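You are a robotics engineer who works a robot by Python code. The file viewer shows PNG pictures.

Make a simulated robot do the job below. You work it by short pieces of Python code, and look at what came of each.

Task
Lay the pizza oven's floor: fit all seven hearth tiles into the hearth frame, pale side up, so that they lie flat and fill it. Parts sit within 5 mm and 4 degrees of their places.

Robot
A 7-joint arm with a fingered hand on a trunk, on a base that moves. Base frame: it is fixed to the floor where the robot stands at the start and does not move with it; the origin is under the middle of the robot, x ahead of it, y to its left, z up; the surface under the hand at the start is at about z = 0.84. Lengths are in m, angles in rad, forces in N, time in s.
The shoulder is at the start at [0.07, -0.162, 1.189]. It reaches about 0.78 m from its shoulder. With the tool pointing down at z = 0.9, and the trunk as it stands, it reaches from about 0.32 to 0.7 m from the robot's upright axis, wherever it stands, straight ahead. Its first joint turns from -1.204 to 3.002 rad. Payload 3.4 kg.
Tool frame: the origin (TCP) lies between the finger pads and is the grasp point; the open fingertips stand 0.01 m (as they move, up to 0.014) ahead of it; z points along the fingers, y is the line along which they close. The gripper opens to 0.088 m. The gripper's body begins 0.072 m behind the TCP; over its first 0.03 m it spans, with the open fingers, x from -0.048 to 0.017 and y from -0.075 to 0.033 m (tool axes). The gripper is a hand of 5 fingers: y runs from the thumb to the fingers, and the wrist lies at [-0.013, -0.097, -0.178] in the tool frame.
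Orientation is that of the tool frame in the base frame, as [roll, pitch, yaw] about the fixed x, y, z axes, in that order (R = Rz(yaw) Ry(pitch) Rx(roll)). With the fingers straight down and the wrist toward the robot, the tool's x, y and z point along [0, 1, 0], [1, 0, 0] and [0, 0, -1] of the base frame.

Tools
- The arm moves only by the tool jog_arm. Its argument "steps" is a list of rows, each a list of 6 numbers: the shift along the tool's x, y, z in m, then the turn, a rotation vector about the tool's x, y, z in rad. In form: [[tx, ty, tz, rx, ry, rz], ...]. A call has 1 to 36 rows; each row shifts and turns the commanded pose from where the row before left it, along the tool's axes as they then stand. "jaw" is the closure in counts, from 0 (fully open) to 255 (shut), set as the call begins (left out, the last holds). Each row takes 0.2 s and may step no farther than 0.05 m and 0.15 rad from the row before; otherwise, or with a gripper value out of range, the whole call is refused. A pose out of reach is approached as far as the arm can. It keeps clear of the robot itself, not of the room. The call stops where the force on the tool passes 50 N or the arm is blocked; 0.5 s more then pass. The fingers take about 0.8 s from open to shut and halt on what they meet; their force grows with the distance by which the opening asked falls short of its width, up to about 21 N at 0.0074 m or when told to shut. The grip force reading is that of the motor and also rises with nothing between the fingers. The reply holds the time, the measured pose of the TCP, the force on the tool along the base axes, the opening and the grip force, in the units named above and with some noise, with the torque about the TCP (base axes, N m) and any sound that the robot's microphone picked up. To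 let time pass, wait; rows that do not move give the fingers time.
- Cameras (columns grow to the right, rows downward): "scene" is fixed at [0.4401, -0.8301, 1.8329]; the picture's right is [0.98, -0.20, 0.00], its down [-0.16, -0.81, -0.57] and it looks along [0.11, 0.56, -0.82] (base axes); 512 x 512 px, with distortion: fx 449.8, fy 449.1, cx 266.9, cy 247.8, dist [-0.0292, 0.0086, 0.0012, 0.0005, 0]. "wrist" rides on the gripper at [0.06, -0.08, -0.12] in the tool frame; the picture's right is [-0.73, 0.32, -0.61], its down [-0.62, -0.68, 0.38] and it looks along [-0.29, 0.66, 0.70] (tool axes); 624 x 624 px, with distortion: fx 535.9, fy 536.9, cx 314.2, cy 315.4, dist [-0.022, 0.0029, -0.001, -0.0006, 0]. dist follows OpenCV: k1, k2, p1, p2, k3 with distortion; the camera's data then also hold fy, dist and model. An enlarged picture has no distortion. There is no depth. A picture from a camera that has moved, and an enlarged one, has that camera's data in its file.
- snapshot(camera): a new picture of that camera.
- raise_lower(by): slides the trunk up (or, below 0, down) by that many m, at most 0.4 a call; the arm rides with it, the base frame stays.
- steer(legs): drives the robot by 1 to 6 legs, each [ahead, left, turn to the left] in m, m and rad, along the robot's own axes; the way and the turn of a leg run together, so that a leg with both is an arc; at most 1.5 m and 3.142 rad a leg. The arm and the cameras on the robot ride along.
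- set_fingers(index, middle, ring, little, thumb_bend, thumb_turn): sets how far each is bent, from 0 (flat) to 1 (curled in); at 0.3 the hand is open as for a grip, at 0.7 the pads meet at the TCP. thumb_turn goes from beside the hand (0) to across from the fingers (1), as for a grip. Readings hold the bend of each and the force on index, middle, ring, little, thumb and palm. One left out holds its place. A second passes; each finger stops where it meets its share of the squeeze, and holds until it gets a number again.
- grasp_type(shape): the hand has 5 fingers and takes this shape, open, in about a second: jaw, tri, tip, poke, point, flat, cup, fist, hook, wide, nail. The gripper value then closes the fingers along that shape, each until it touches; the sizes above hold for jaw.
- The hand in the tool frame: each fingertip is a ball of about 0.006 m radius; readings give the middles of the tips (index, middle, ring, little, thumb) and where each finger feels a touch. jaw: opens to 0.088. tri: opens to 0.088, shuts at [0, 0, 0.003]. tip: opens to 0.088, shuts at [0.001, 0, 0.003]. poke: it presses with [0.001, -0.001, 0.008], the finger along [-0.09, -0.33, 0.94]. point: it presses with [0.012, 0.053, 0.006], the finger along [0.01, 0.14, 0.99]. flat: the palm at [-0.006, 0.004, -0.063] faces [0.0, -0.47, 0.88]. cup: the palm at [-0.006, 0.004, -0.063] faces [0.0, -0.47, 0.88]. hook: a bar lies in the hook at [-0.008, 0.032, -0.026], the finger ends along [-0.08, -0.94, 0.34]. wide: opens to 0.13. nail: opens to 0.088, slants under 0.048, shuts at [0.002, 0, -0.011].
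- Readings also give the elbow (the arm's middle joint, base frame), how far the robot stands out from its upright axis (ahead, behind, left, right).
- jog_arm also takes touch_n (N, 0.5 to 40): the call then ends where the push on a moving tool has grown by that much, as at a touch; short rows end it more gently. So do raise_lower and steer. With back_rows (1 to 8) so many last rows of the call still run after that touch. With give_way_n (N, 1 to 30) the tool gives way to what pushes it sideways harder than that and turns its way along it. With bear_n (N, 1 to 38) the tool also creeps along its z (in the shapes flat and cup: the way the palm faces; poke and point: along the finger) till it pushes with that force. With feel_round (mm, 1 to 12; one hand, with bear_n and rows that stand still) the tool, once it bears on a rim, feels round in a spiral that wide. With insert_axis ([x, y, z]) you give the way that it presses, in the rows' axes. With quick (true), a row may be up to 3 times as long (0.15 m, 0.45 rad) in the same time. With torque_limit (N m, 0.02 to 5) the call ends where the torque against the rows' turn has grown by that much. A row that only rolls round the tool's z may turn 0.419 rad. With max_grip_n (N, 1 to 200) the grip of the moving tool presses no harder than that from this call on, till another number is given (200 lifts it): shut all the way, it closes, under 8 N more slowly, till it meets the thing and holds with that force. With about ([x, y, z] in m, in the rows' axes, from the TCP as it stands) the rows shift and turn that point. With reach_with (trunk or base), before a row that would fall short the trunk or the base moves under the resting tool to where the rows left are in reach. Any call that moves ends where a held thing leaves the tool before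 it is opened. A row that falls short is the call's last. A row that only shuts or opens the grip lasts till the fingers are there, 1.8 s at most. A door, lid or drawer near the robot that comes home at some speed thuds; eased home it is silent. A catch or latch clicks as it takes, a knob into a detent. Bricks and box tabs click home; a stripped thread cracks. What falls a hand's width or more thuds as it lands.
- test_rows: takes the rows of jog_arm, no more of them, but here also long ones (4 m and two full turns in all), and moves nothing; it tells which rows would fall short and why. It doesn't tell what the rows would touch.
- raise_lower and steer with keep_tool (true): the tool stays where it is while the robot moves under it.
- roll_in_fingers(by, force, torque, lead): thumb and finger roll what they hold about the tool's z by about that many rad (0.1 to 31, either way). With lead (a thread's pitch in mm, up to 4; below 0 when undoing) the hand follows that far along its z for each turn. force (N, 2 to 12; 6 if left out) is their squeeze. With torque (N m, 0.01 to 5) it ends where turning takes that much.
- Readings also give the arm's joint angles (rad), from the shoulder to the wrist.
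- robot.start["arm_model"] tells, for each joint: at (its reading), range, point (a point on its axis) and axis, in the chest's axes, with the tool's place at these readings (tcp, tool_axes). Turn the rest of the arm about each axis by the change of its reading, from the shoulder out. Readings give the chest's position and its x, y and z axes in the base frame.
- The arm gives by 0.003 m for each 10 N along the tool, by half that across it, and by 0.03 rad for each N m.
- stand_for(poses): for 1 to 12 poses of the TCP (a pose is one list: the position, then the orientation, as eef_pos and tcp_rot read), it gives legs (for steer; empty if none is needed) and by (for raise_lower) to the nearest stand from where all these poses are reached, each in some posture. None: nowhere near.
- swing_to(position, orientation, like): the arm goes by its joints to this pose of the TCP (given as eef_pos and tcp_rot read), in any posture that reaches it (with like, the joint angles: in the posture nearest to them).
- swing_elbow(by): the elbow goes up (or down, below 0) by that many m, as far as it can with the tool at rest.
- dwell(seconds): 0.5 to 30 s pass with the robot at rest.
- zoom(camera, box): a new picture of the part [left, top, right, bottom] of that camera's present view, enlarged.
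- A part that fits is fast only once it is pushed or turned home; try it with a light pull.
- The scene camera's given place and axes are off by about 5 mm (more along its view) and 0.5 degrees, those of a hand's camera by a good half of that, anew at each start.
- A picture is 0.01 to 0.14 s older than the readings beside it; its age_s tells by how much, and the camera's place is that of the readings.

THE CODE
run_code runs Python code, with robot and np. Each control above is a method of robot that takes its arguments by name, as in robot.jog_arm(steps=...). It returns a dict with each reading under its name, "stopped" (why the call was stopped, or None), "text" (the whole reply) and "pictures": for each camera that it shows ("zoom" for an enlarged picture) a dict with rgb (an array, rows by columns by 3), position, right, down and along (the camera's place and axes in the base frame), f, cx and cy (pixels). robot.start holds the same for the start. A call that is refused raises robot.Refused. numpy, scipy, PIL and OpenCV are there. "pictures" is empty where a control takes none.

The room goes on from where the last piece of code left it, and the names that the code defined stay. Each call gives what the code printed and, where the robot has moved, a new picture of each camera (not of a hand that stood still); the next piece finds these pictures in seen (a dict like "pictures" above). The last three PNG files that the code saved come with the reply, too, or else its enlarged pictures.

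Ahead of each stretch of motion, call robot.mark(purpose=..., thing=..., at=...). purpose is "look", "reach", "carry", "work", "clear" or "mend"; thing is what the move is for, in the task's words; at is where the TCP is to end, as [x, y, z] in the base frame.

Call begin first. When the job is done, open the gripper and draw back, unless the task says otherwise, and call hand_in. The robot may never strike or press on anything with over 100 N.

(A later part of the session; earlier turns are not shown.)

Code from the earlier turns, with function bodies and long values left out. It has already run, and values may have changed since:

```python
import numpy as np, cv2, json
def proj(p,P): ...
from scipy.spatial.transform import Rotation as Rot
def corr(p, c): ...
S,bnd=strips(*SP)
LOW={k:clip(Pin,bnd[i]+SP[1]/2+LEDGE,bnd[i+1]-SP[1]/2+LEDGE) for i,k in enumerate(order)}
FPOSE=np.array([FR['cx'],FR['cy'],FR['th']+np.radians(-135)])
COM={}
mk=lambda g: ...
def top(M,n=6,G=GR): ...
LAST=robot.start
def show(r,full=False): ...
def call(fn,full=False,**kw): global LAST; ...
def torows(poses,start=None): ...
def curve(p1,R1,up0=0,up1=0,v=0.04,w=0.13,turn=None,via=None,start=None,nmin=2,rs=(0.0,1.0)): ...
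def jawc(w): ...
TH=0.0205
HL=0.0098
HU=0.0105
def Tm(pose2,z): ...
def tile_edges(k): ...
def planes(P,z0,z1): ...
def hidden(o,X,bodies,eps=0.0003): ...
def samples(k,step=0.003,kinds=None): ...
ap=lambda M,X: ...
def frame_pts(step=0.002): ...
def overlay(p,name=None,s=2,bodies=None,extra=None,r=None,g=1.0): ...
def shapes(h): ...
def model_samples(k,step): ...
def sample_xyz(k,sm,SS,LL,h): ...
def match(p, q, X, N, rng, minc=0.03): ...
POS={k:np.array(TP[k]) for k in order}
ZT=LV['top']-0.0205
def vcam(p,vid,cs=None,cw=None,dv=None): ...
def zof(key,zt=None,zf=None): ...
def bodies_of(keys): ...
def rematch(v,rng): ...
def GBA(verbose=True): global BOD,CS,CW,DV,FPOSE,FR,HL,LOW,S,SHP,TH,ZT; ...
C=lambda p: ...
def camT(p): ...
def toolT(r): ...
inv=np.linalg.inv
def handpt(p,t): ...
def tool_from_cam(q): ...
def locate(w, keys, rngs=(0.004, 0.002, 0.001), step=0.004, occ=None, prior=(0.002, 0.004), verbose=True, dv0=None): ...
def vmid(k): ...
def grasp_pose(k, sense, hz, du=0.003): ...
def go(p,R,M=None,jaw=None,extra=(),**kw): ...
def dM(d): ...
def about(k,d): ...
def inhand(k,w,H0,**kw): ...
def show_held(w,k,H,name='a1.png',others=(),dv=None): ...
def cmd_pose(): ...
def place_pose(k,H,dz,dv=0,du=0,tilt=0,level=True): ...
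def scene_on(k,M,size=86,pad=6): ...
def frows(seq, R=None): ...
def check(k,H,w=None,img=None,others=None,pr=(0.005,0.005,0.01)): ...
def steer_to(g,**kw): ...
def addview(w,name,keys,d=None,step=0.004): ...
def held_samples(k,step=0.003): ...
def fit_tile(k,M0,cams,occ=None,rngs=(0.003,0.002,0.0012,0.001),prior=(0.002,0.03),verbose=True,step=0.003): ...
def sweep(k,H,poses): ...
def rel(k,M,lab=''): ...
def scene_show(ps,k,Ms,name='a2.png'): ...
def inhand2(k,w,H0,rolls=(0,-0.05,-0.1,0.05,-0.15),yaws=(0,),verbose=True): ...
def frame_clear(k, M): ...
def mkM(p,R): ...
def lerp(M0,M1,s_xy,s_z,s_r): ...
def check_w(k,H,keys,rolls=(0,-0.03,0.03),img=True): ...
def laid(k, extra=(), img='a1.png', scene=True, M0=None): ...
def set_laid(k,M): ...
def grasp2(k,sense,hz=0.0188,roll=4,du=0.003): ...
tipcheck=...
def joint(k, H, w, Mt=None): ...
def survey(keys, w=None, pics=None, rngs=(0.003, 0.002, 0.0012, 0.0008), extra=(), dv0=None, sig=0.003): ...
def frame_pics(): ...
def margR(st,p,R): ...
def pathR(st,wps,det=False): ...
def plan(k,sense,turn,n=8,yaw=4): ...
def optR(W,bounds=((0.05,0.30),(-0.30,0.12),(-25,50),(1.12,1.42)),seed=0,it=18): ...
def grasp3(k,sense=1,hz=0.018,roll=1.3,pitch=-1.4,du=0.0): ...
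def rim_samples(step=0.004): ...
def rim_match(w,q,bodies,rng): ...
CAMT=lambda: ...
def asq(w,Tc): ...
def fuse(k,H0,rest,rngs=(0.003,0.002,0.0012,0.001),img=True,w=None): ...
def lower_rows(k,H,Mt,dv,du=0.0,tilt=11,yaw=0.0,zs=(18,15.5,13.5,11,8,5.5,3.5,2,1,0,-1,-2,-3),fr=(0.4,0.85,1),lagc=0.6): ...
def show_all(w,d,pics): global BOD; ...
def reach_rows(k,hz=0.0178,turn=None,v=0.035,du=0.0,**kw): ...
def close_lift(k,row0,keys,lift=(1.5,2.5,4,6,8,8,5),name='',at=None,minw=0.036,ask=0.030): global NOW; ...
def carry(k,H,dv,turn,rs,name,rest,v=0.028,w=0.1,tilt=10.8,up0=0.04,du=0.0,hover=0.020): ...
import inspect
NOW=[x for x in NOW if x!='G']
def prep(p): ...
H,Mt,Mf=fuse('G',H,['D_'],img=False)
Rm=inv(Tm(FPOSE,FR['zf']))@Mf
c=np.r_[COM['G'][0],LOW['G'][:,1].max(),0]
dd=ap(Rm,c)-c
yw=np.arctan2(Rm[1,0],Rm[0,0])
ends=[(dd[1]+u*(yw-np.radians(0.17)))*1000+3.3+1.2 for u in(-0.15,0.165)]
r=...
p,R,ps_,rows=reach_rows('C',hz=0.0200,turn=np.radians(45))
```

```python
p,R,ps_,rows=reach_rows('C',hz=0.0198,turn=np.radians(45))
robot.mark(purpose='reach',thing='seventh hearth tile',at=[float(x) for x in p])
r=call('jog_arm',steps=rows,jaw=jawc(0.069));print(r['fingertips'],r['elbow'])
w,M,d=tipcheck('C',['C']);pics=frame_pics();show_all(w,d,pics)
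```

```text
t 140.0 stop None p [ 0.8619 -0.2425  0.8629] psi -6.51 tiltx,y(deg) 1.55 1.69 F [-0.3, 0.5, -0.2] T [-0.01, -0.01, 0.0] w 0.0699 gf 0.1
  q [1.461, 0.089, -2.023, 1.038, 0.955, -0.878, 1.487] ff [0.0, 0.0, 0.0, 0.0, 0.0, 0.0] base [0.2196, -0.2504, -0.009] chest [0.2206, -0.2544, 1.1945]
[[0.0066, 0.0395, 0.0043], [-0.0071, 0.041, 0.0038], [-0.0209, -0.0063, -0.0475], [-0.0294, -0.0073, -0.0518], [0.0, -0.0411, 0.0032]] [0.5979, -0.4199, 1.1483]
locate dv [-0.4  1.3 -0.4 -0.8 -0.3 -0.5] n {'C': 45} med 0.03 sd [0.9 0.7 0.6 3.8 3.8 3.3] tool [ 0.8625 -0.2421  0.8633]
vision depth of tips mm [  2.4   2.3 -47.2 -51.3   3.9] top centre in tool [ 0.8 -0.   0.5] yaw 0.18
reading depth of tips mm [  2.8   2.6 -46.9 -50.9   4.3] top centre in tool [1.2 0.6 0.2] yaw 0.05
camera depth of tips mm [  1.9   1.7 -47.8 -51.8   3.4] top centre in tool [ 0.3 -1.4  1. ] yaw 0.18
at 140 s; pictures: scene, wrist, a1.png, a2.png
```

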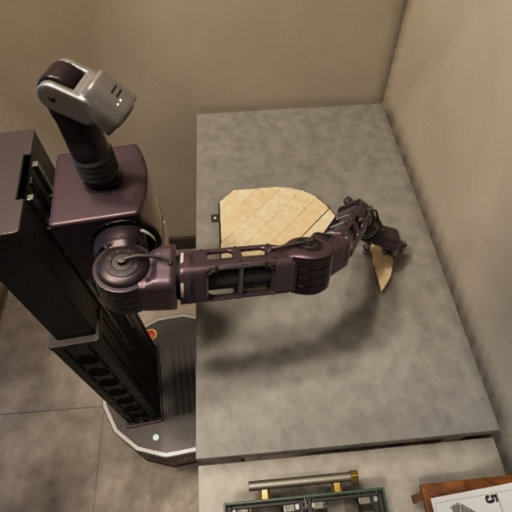

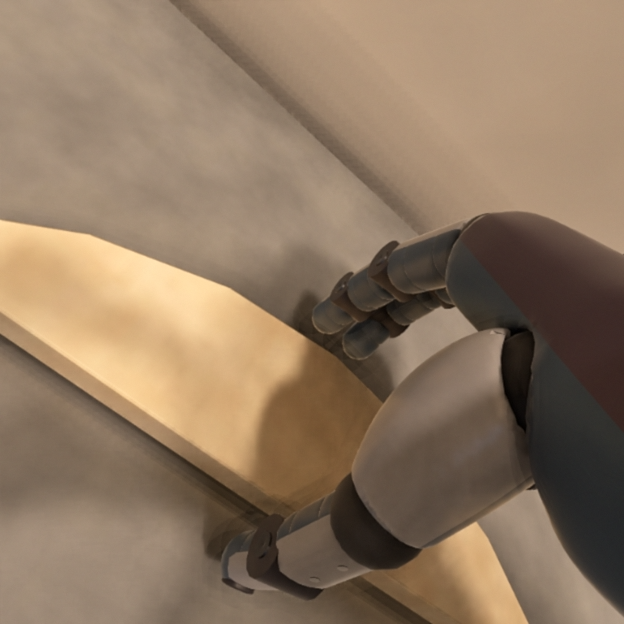

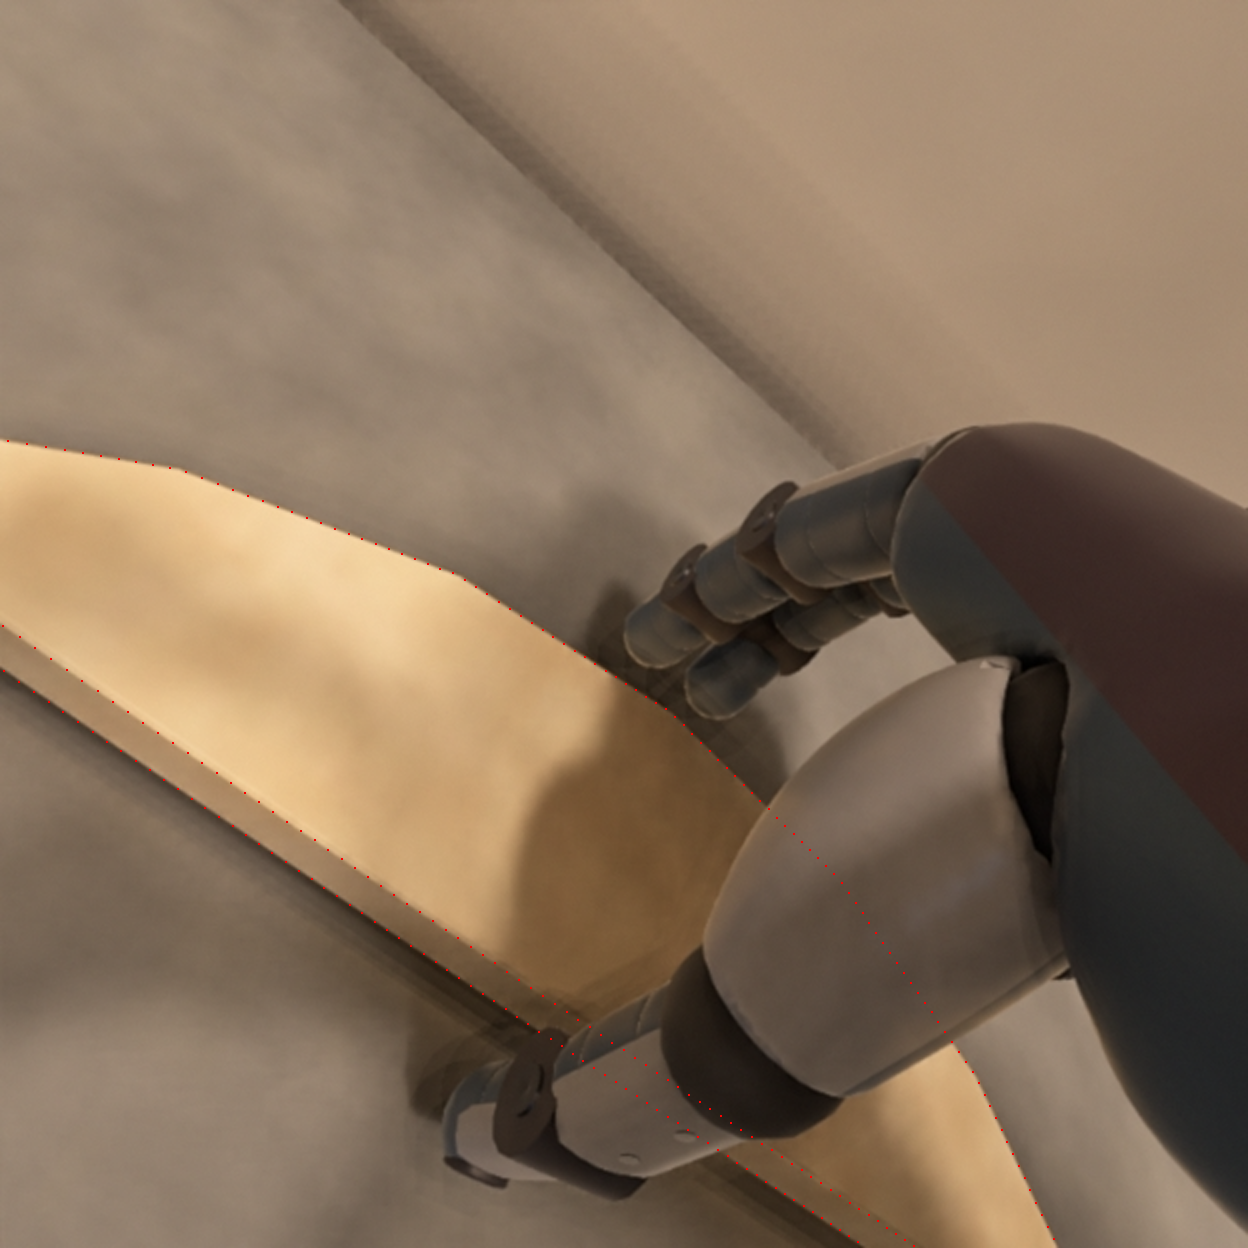

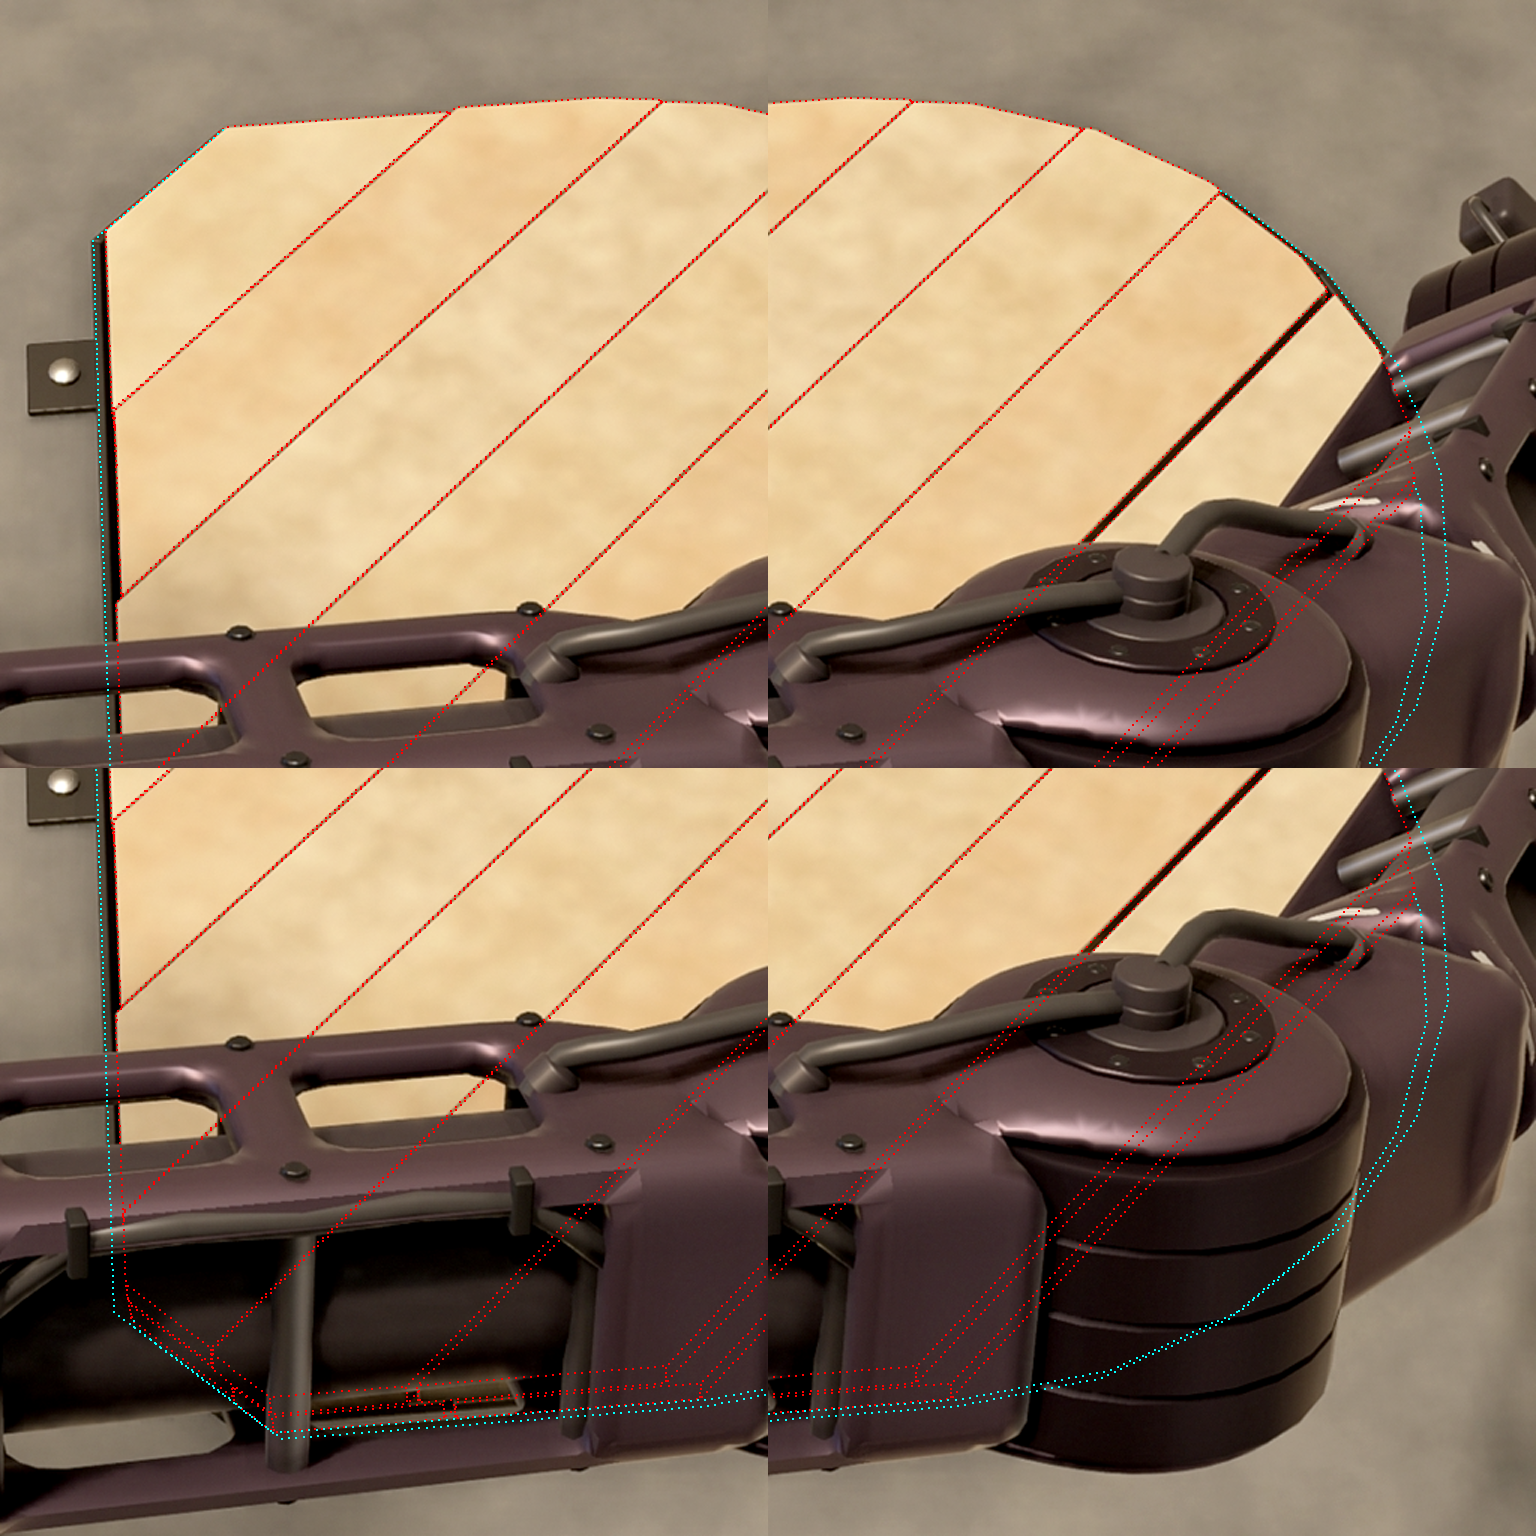

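```python
robot.mark(purpose='reach',thing='seventh hearth tile',at=[0.8622,-0.2416,0.8607])
pp,_=place_pose('C',inv(M)@Tm(POS['C'],ZT),0.002,-0.0018,0,tilt=np.radians(8));print(pp)
H,w=close_lift('C',[0.0009,0.0002,0.0025,0,0,0],['C'],name='seventh hearth tile',at=[float(x) for x in pp],ask=0.033,minw=0.038,lift=(1.5,2.5,4,6,8,7,4))
```

```text
[ 0.7012 -0.2389  0.8726]
t 141.6 stop None p [ 0.8631 -0.2404  0.8608] psi -6.51 tiltx,y(deg) 1.55 1.58 F [1.0, -0.2, 0.3] T [0.01, 0.04, 0.06] w 0.0424 gf 20.8
  q [1.456, 0.087, -2.023, 1.033, 0.951, -0.876, 1.487] ff [10.9, 10.4, 0.0, 0.0, 20.2, 0.0] base [0.2196, -0.2504, -0.009] chest [0.2207, -0.2545, 1.1945]
[[0.0072, 0.0303, 0.0029], [-0.008, 0.0297, 0.0038], [-0.0205, -0.0066, -0.0517], [-0.0298, -0.0069, -0.056], [-0.0001, -0.0295, 0.0027]] [[0.0067, 0.027, 0.0033], [-0.0078, 0.0281, 0.0028], None, None, [0.0004, -0.0261, 0.0029]] [0.91, -0.54, 0.48]
locate dv [ 0.7  2.  10.  -3.7  0.2 -1.8] n {'C': 38} med 0.15 sd [1.  1.1 0.6 6.4 3.8 3.6] tool [ 0.8693 -0.2466  0.8539]
vision depth of tips mm [ 10.8  12.1 -42.1 -46.2  12.3] top centre in tool [ 4.6 -7.  -8.9] yaw 0.07
reading depth of tips mm [  3.8   5.1 -49.  -53.    5.5] top centre in tool [-1.  -0.3 -2. ] yaw 0.05
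camera depth of tips mm [  3.4   4.7 -49.4 -53.5   5. ] top centre in tool [-0.4 -2.  -1.6] yaw 0.01
t 143.3 stop None p [ 0.8635 -0.241   0.893 ] psi -6.51 tiltx,y(deg) 1.55 1.69 F [0.0, 0.0, -4.4] T [0.0, 0.01, 0.0] w 0.0412 gf 21.4
  q [1.518, 0.119, -1.988, 1.11, 0.979, -0.935, 1.471] ff [10.0, 10.3, 0.0, 0.0, 20.5, 0.0] base [0.2196, -0.2504, -0.009] chest [0.2211, -0.2545, 1.1945]
[[0.0071, 0.0287, 0.003], [-0.0077, 0.0292, 0.0043], [-0.0213, -0.0038, -0.055], [-0.0317, -0.0051, -0.0581], [0.0, -0.0299, 0.0031]] [[0.0067, 0.0257, 0.0047], [-0.0083, 0.0253, 0.0037], None, None, [0.0, -0.0268, 0.0026]]
score 53  top centre in tool [ 1.8 -6.8 -8.1] u axis [-1.      0.0038  0.0089] normal [-0.009  -0.0153 -0.9998]
fit C n [7, 8] med 0.04 d [-0.   1.2  0.1] [-0.    0.04 -0.23]
[ 0.0019 -0.0056 -0.0082] [-1.     -0.0003  0.0097] world u axis [-0.1125 -0.993  -0.0367]
at 143 s; pictures: scene, wrist, a1.png
```

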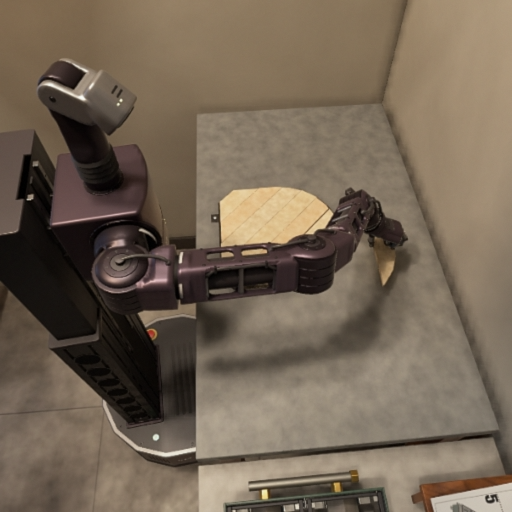

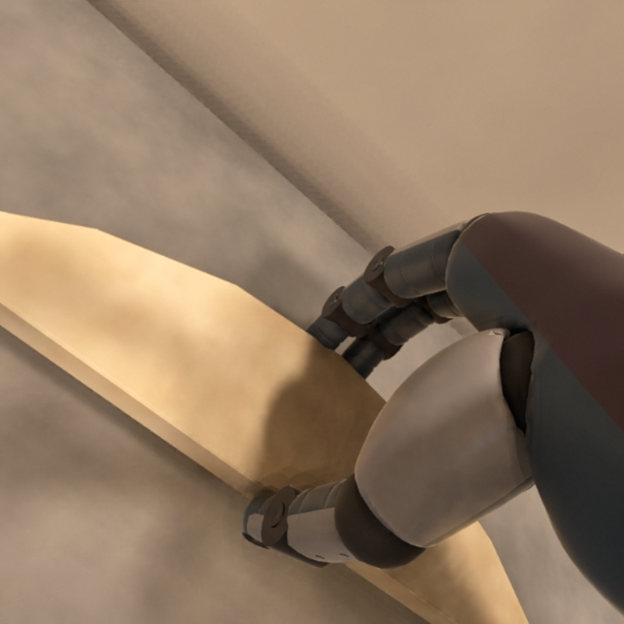

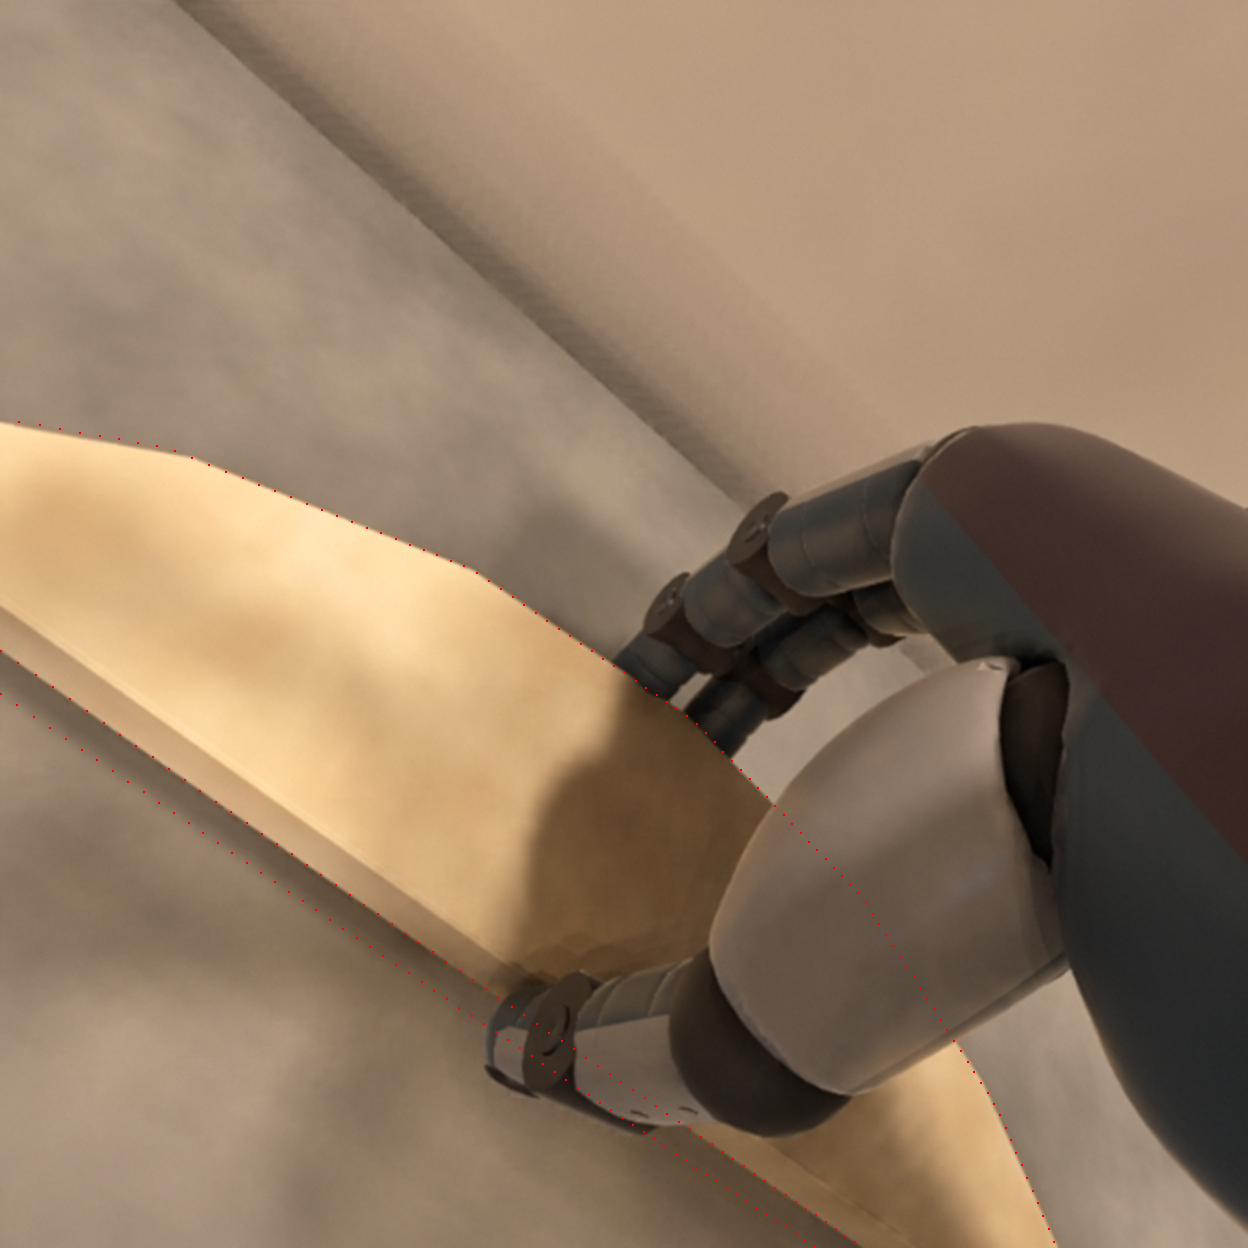

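```python
def inhand2(k,w,H0,rolls=(0,-0.05,-0.1,0.05,-0.15),yaws=(0,),verbose=True,rngs=(0.002,0.0015,0.001)):
    q=corr(w,CW);Mt=tool_from_cam(q);X0,N0=held_samples(k);best=None
    for a in rolls:
      for y in yaws:
        sg=np.sign(H0[0,0]);M=fit_tile(k,Mt@H0@about(k,np.array([0,0,0,0,a*sg,y])),[(w,q)],verbose=False,rngs=rngs)
        X=ap(M,X0);N=N0@M[:3,:3].T;vis=~hidden(q['position'],X,{k:M});ok,uv,n,sc=match(w,q,X[vis],N[vis],0.001,minc=0.015)
        e=np.abs(((proj(q,X[vis])-uv)*n).sum(1)/sc)[ok];score=np.exp(-(e/0.0003)**2).sum()
        if best is None or score>best[0]: best=(score,inv(Mt)@M)
    H=best[1];c=ap(H,np.r_[COM[k][0],vmid(k),TH])
    if verbose: print('score',round(best[0]),' top centre in tool',np.round(c*1000,1),'u axis',H[:3,0],'normal',H[:3,2])
    return H
Hn=H.copy();Hn[:3,:3]=Rot.from_rotvec([np.radians(1.5),0,0]).as_matrix()@np.diag([-1,1,-1.]);Hn[:3,3]=np.array([-0.0005,-0.0005,-0.0012])-Hn[:3,:3]@np.r_[COM['C'][0],vmid('C'),TH];print(Hn[:3,2])
H=inhand2('C',w,Hn,rolls=(0,-0.01,0.01,-0.02,0.02));show_held(w,'C',H,others=NOW)
Ms,ps=joint('C',H,w);print(ap(inv(toolT(LAST))@Ms,np.r_[COM['C'][0],vmid('C'),TH]),(inv(toolT(LAST))@Ms)[:3,0],'world u axis',Ms[:3,0])
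```

```text
[ 0.      0.0262 -0.9997]
score 89  top centre in tool [-0.  -0.2 -1.6] u axis [-0.9999 -0.005  -0.0116] normal [ 0.0116  0.0156 -0.9998]
fit C n [49, 48] med 0.16 d [-0.3 -0.6 -0. ] [-0.06  0.02 -0.15]
[ 0.0002 -0.0008 -0.0016] [-0.9999 -0.0077 -0.0113] world u axis [-0.1205 -0.9926 -0.0159]
at 143 s; pictures: a1.png
```

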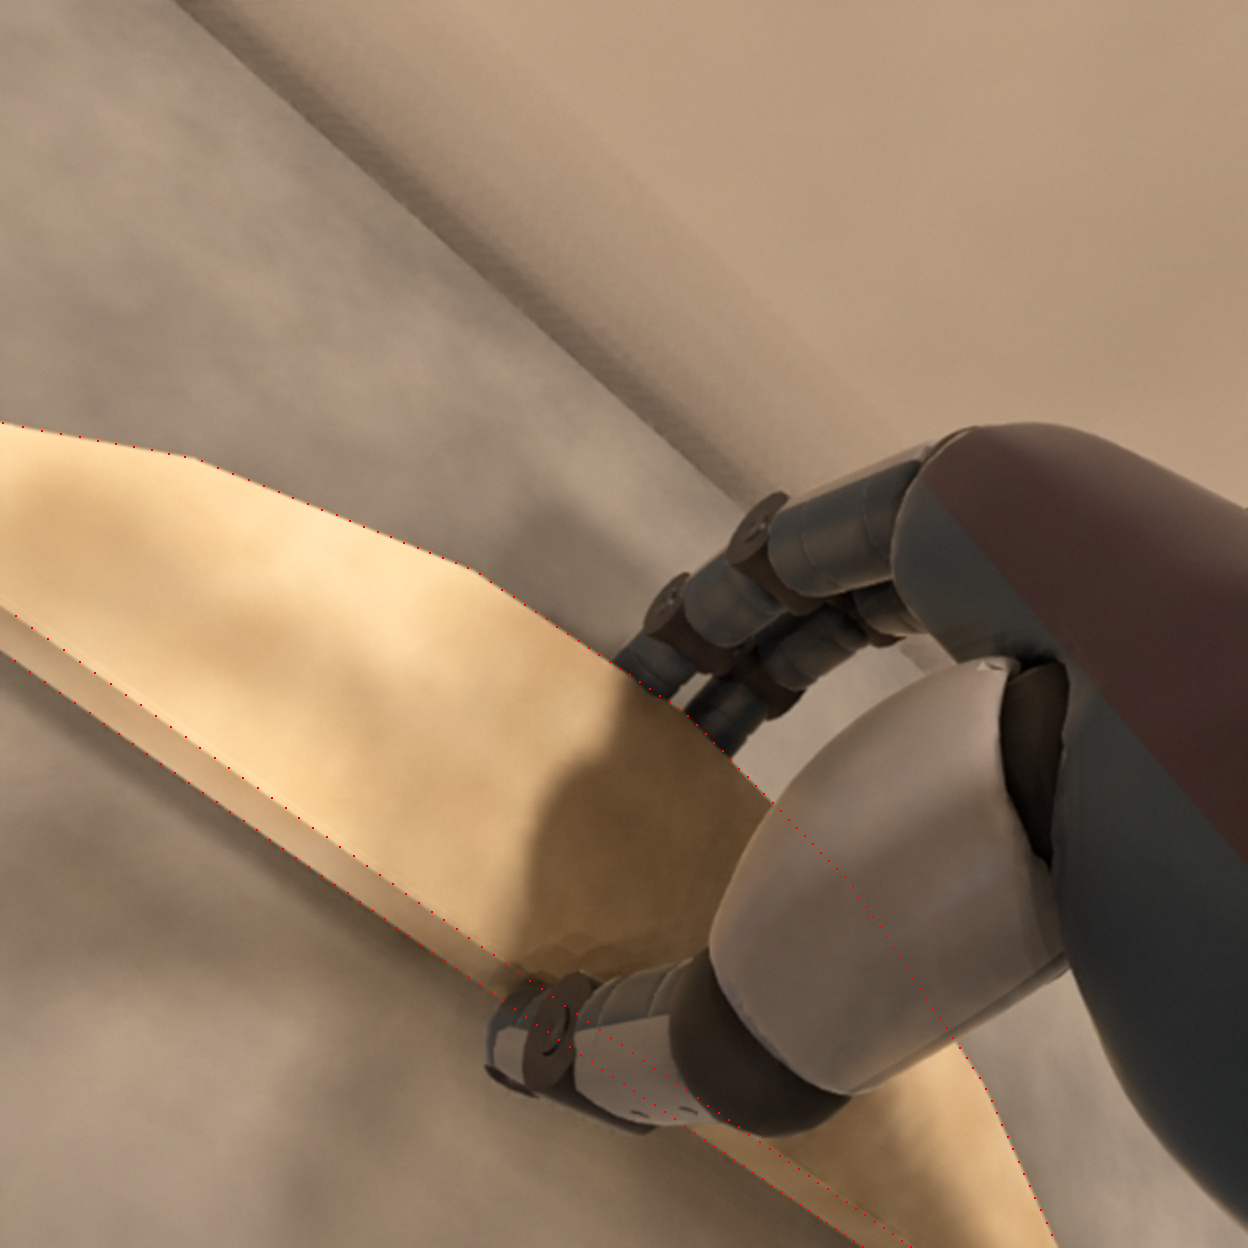

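```python
H=mkM(*lerp(H,inv(toolT(LAST))@Ms,.5,.5,.5))
rows,p2,ok=carry('C',H,-0.0020,-45,(0.05,0.9),'seventh hearth tile',['G_'],hover=0.022,tilt=7.8,up0=0.02)
if ok:
    robot.mark(purpose='carry',thing='seventh hearth tile',at=[float(x) for x in p2+[0,0,0.006]])
    r=call('jog_arm',steps=rows);print(r['fingertips'],r.get('touch'))
    H,Mt,Mf=fuse('C',H,['G_'],rngs=(0.0025,0.002,0.0012,0.001))
```

```text
wall [129 141 155 166 177 188 197 205 215 224 234 246 248] 
height [37 42 46 49 51 52 52 52 51 48 43 33 26] north 493
13 every row is in reach
fingertips at the last pose, as now bent (base frame): [[0.725, -0.256, 0.86], [0.713, -0.266, 0.859], [0.686, -0.254, 0.921], [0.678, -0.26, 0.925], [0.683, -0.215, 0.867]]
t 146.3 stop None p [ 0.7004 -0.2374  0.8898] psi -51.21 tiltx,y(deg) 0.46 -6.84 F [-0.9, -0.2, -3.6] T [-0.04, 0.01, 0.0] w 0.0417 gf 21.0
  q [1.752, 0.003, -2.217, 1.62, 1.389, -1.337, 2.543] ff [10.3, 10.4, 0.1, 0.1, 20.3, 0.0] base [0.2196, -0.2504, -0.009] chest [0.2213, -0.2527, 1.1908]
[[0.0071, 0.0287, 0.003], [-0.0077, 0.0292, 0.0043], [-0.0213, -0.0038, -0.055], [-0.0317, -0.0051, -0.0581], [-0.0001, -0.0294, 0.0036]] [[0.0067, 0.0263, 0.0022], [-0.0081, 0.0258, 0.0046], None, None, [-0.001, -0.0263, 0.0031]]
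n held [82, 74] fixed [0, 34] med 0.06 x [-0.3 -0.1 -0.2 -0.1 -0.3 -0.6  0.5 -0.1  0.3 -0.5  6.4  3.3]
 top centre in tool [-0.2 -0.3 -1.5] tool-reading [0.3 0.1 0.7] cmd-tool [-0.2  1.5  0.1]
FUSED C pivot du,dv,dz mm [ 0.9 -3.2 22.1] tilt 7.57 roll(+u end up) 0.14 yaw 0.21
at 146 s; pictures: scene, wrist, a1.png, a2.png
```

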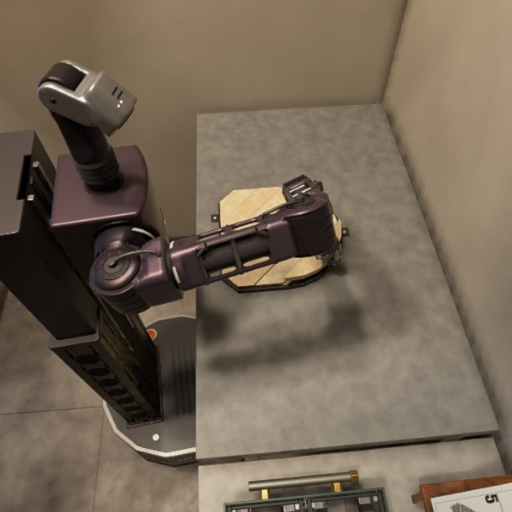

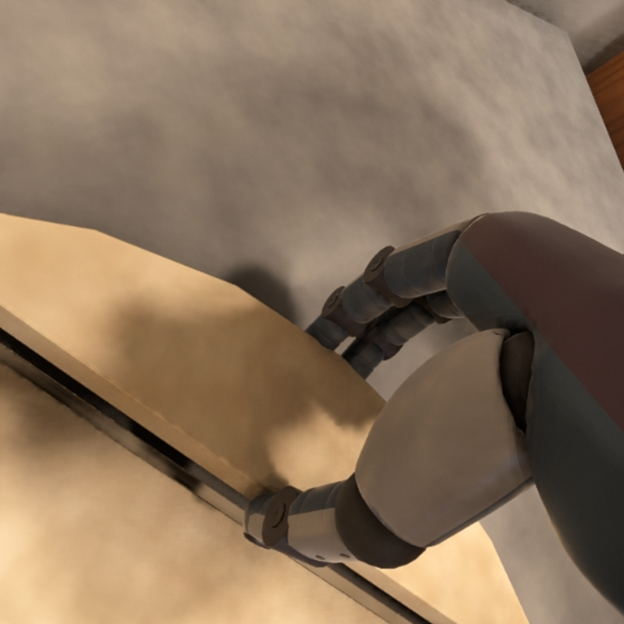

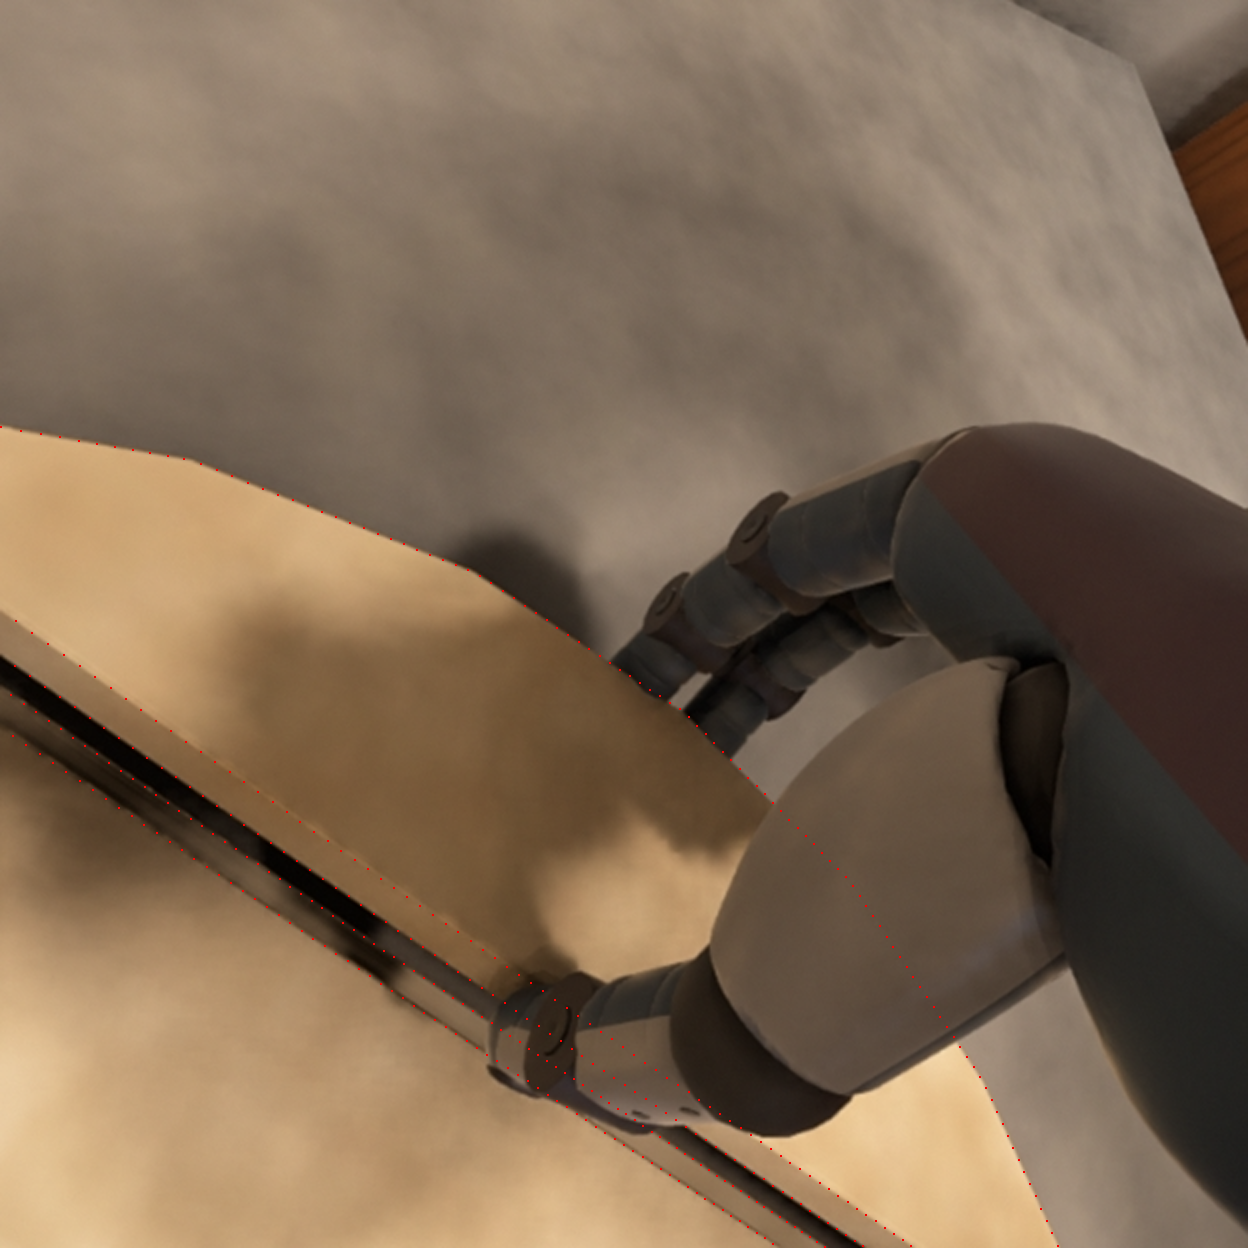

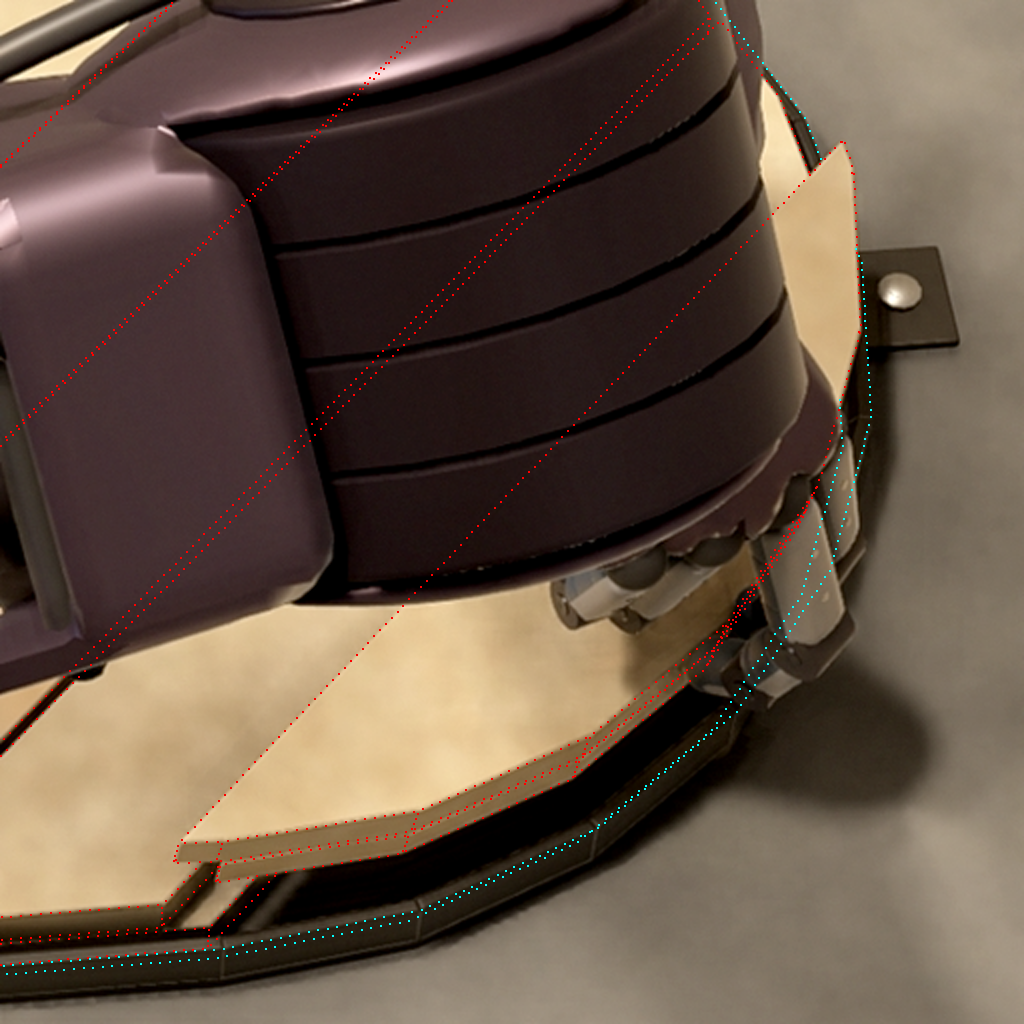

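```python
rows=lower_rows('C',H,Mt,-0.0022,du=-0.0002,tilt=7.8,yaw=0.45,zs=(20,17.5,15,12.5,10.5,8.5,7,6,5,4,3,2))
print(robot.test_rows(steps=rows)['text'])
r=call('jog_arm',steps=rows,touch_n=3);print(r['fingertips'],r.get('touch'))
H,Mt,Mf=fuse('C',H,['G_'],rngs=(0.002,0.0015,0.0012,0.001))
print('tips in frame',np.round(ap(inv(Tm(FPOSE,FR['zf']))@Mt,np.array(LAST['fingertips']))[[0,1,4]]*1000,1))
```

```text
shift [-1.   0.2  0.1]
every row is in reach
fingertips at the last pose, as now bent (base frame): [[0.726, -0.255, 0.864], [0.714, -0.265, 0.863], [0.687, -0.254, 0.925], [0.679, -0.259, 0.929], [0.683, -0.215, 0.871]]
t 149.5 stop stopped in row 12: the force on the tool changed by as much as was asked; the commanded pose now lies on the row's line, as far along as the tool got p [ 0.7017 -0.2381  0.8718] psi -50.98 tiltx,y(deg) 0.52 -6.84 F [0.1, -0.8, -3.8] T [-0.01, -0.02, 0.01] w 0.0414 gf 20.9
  q [1.709, -0.003, -2.234, 1.59, 1.356, -1.321, 2.548] ff [10.1, 10.4, 0.0, 0.0, 19.9, 0.0] base [0.2196, -0.2504, -0.009] chest [0.2212, -0.2529, 1.1907]
[[0.0081, 0.0286, 0.0032], [-0.0075, 0.0294, 0.0028], [-0.0209, -0.0033, -0.0554], [-0.0317, -0.0051, -0.0581], [0.0003, -0.0299, 0.003]] [[0.0071, 0.0262, 0.0026], [-0.0071, 0.026, 0.0021], None, None, [0.001, -0.0269, 0.0023]]
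n held [76, 81] fixed [0, 12] med 0.08 x [-1.  -0.3  0.5  0.1 -0.3 -0.1  0.2  0.2 -0.2  4.  -2.1 -1.9]
 top centre in tool [ 0.7 -0.4 -1.3] tool-reading [ 0.4 -0.1  0.3] cmd-tool [-1.4  0.5 -0.7]
FUSED C pivot du,dv,dz mm [-0.2 -2.   3.7] tilt 7.14 roll(+u end up) 0.19 yaw -0.38
tips in frame [[ -8.  161.7  19. ]
 [  7.6 162.6  19.2]
 [  0.1 103.7  26.1]]
at 150 s; pictures: scene, wrist, a1.png, a2.png
```

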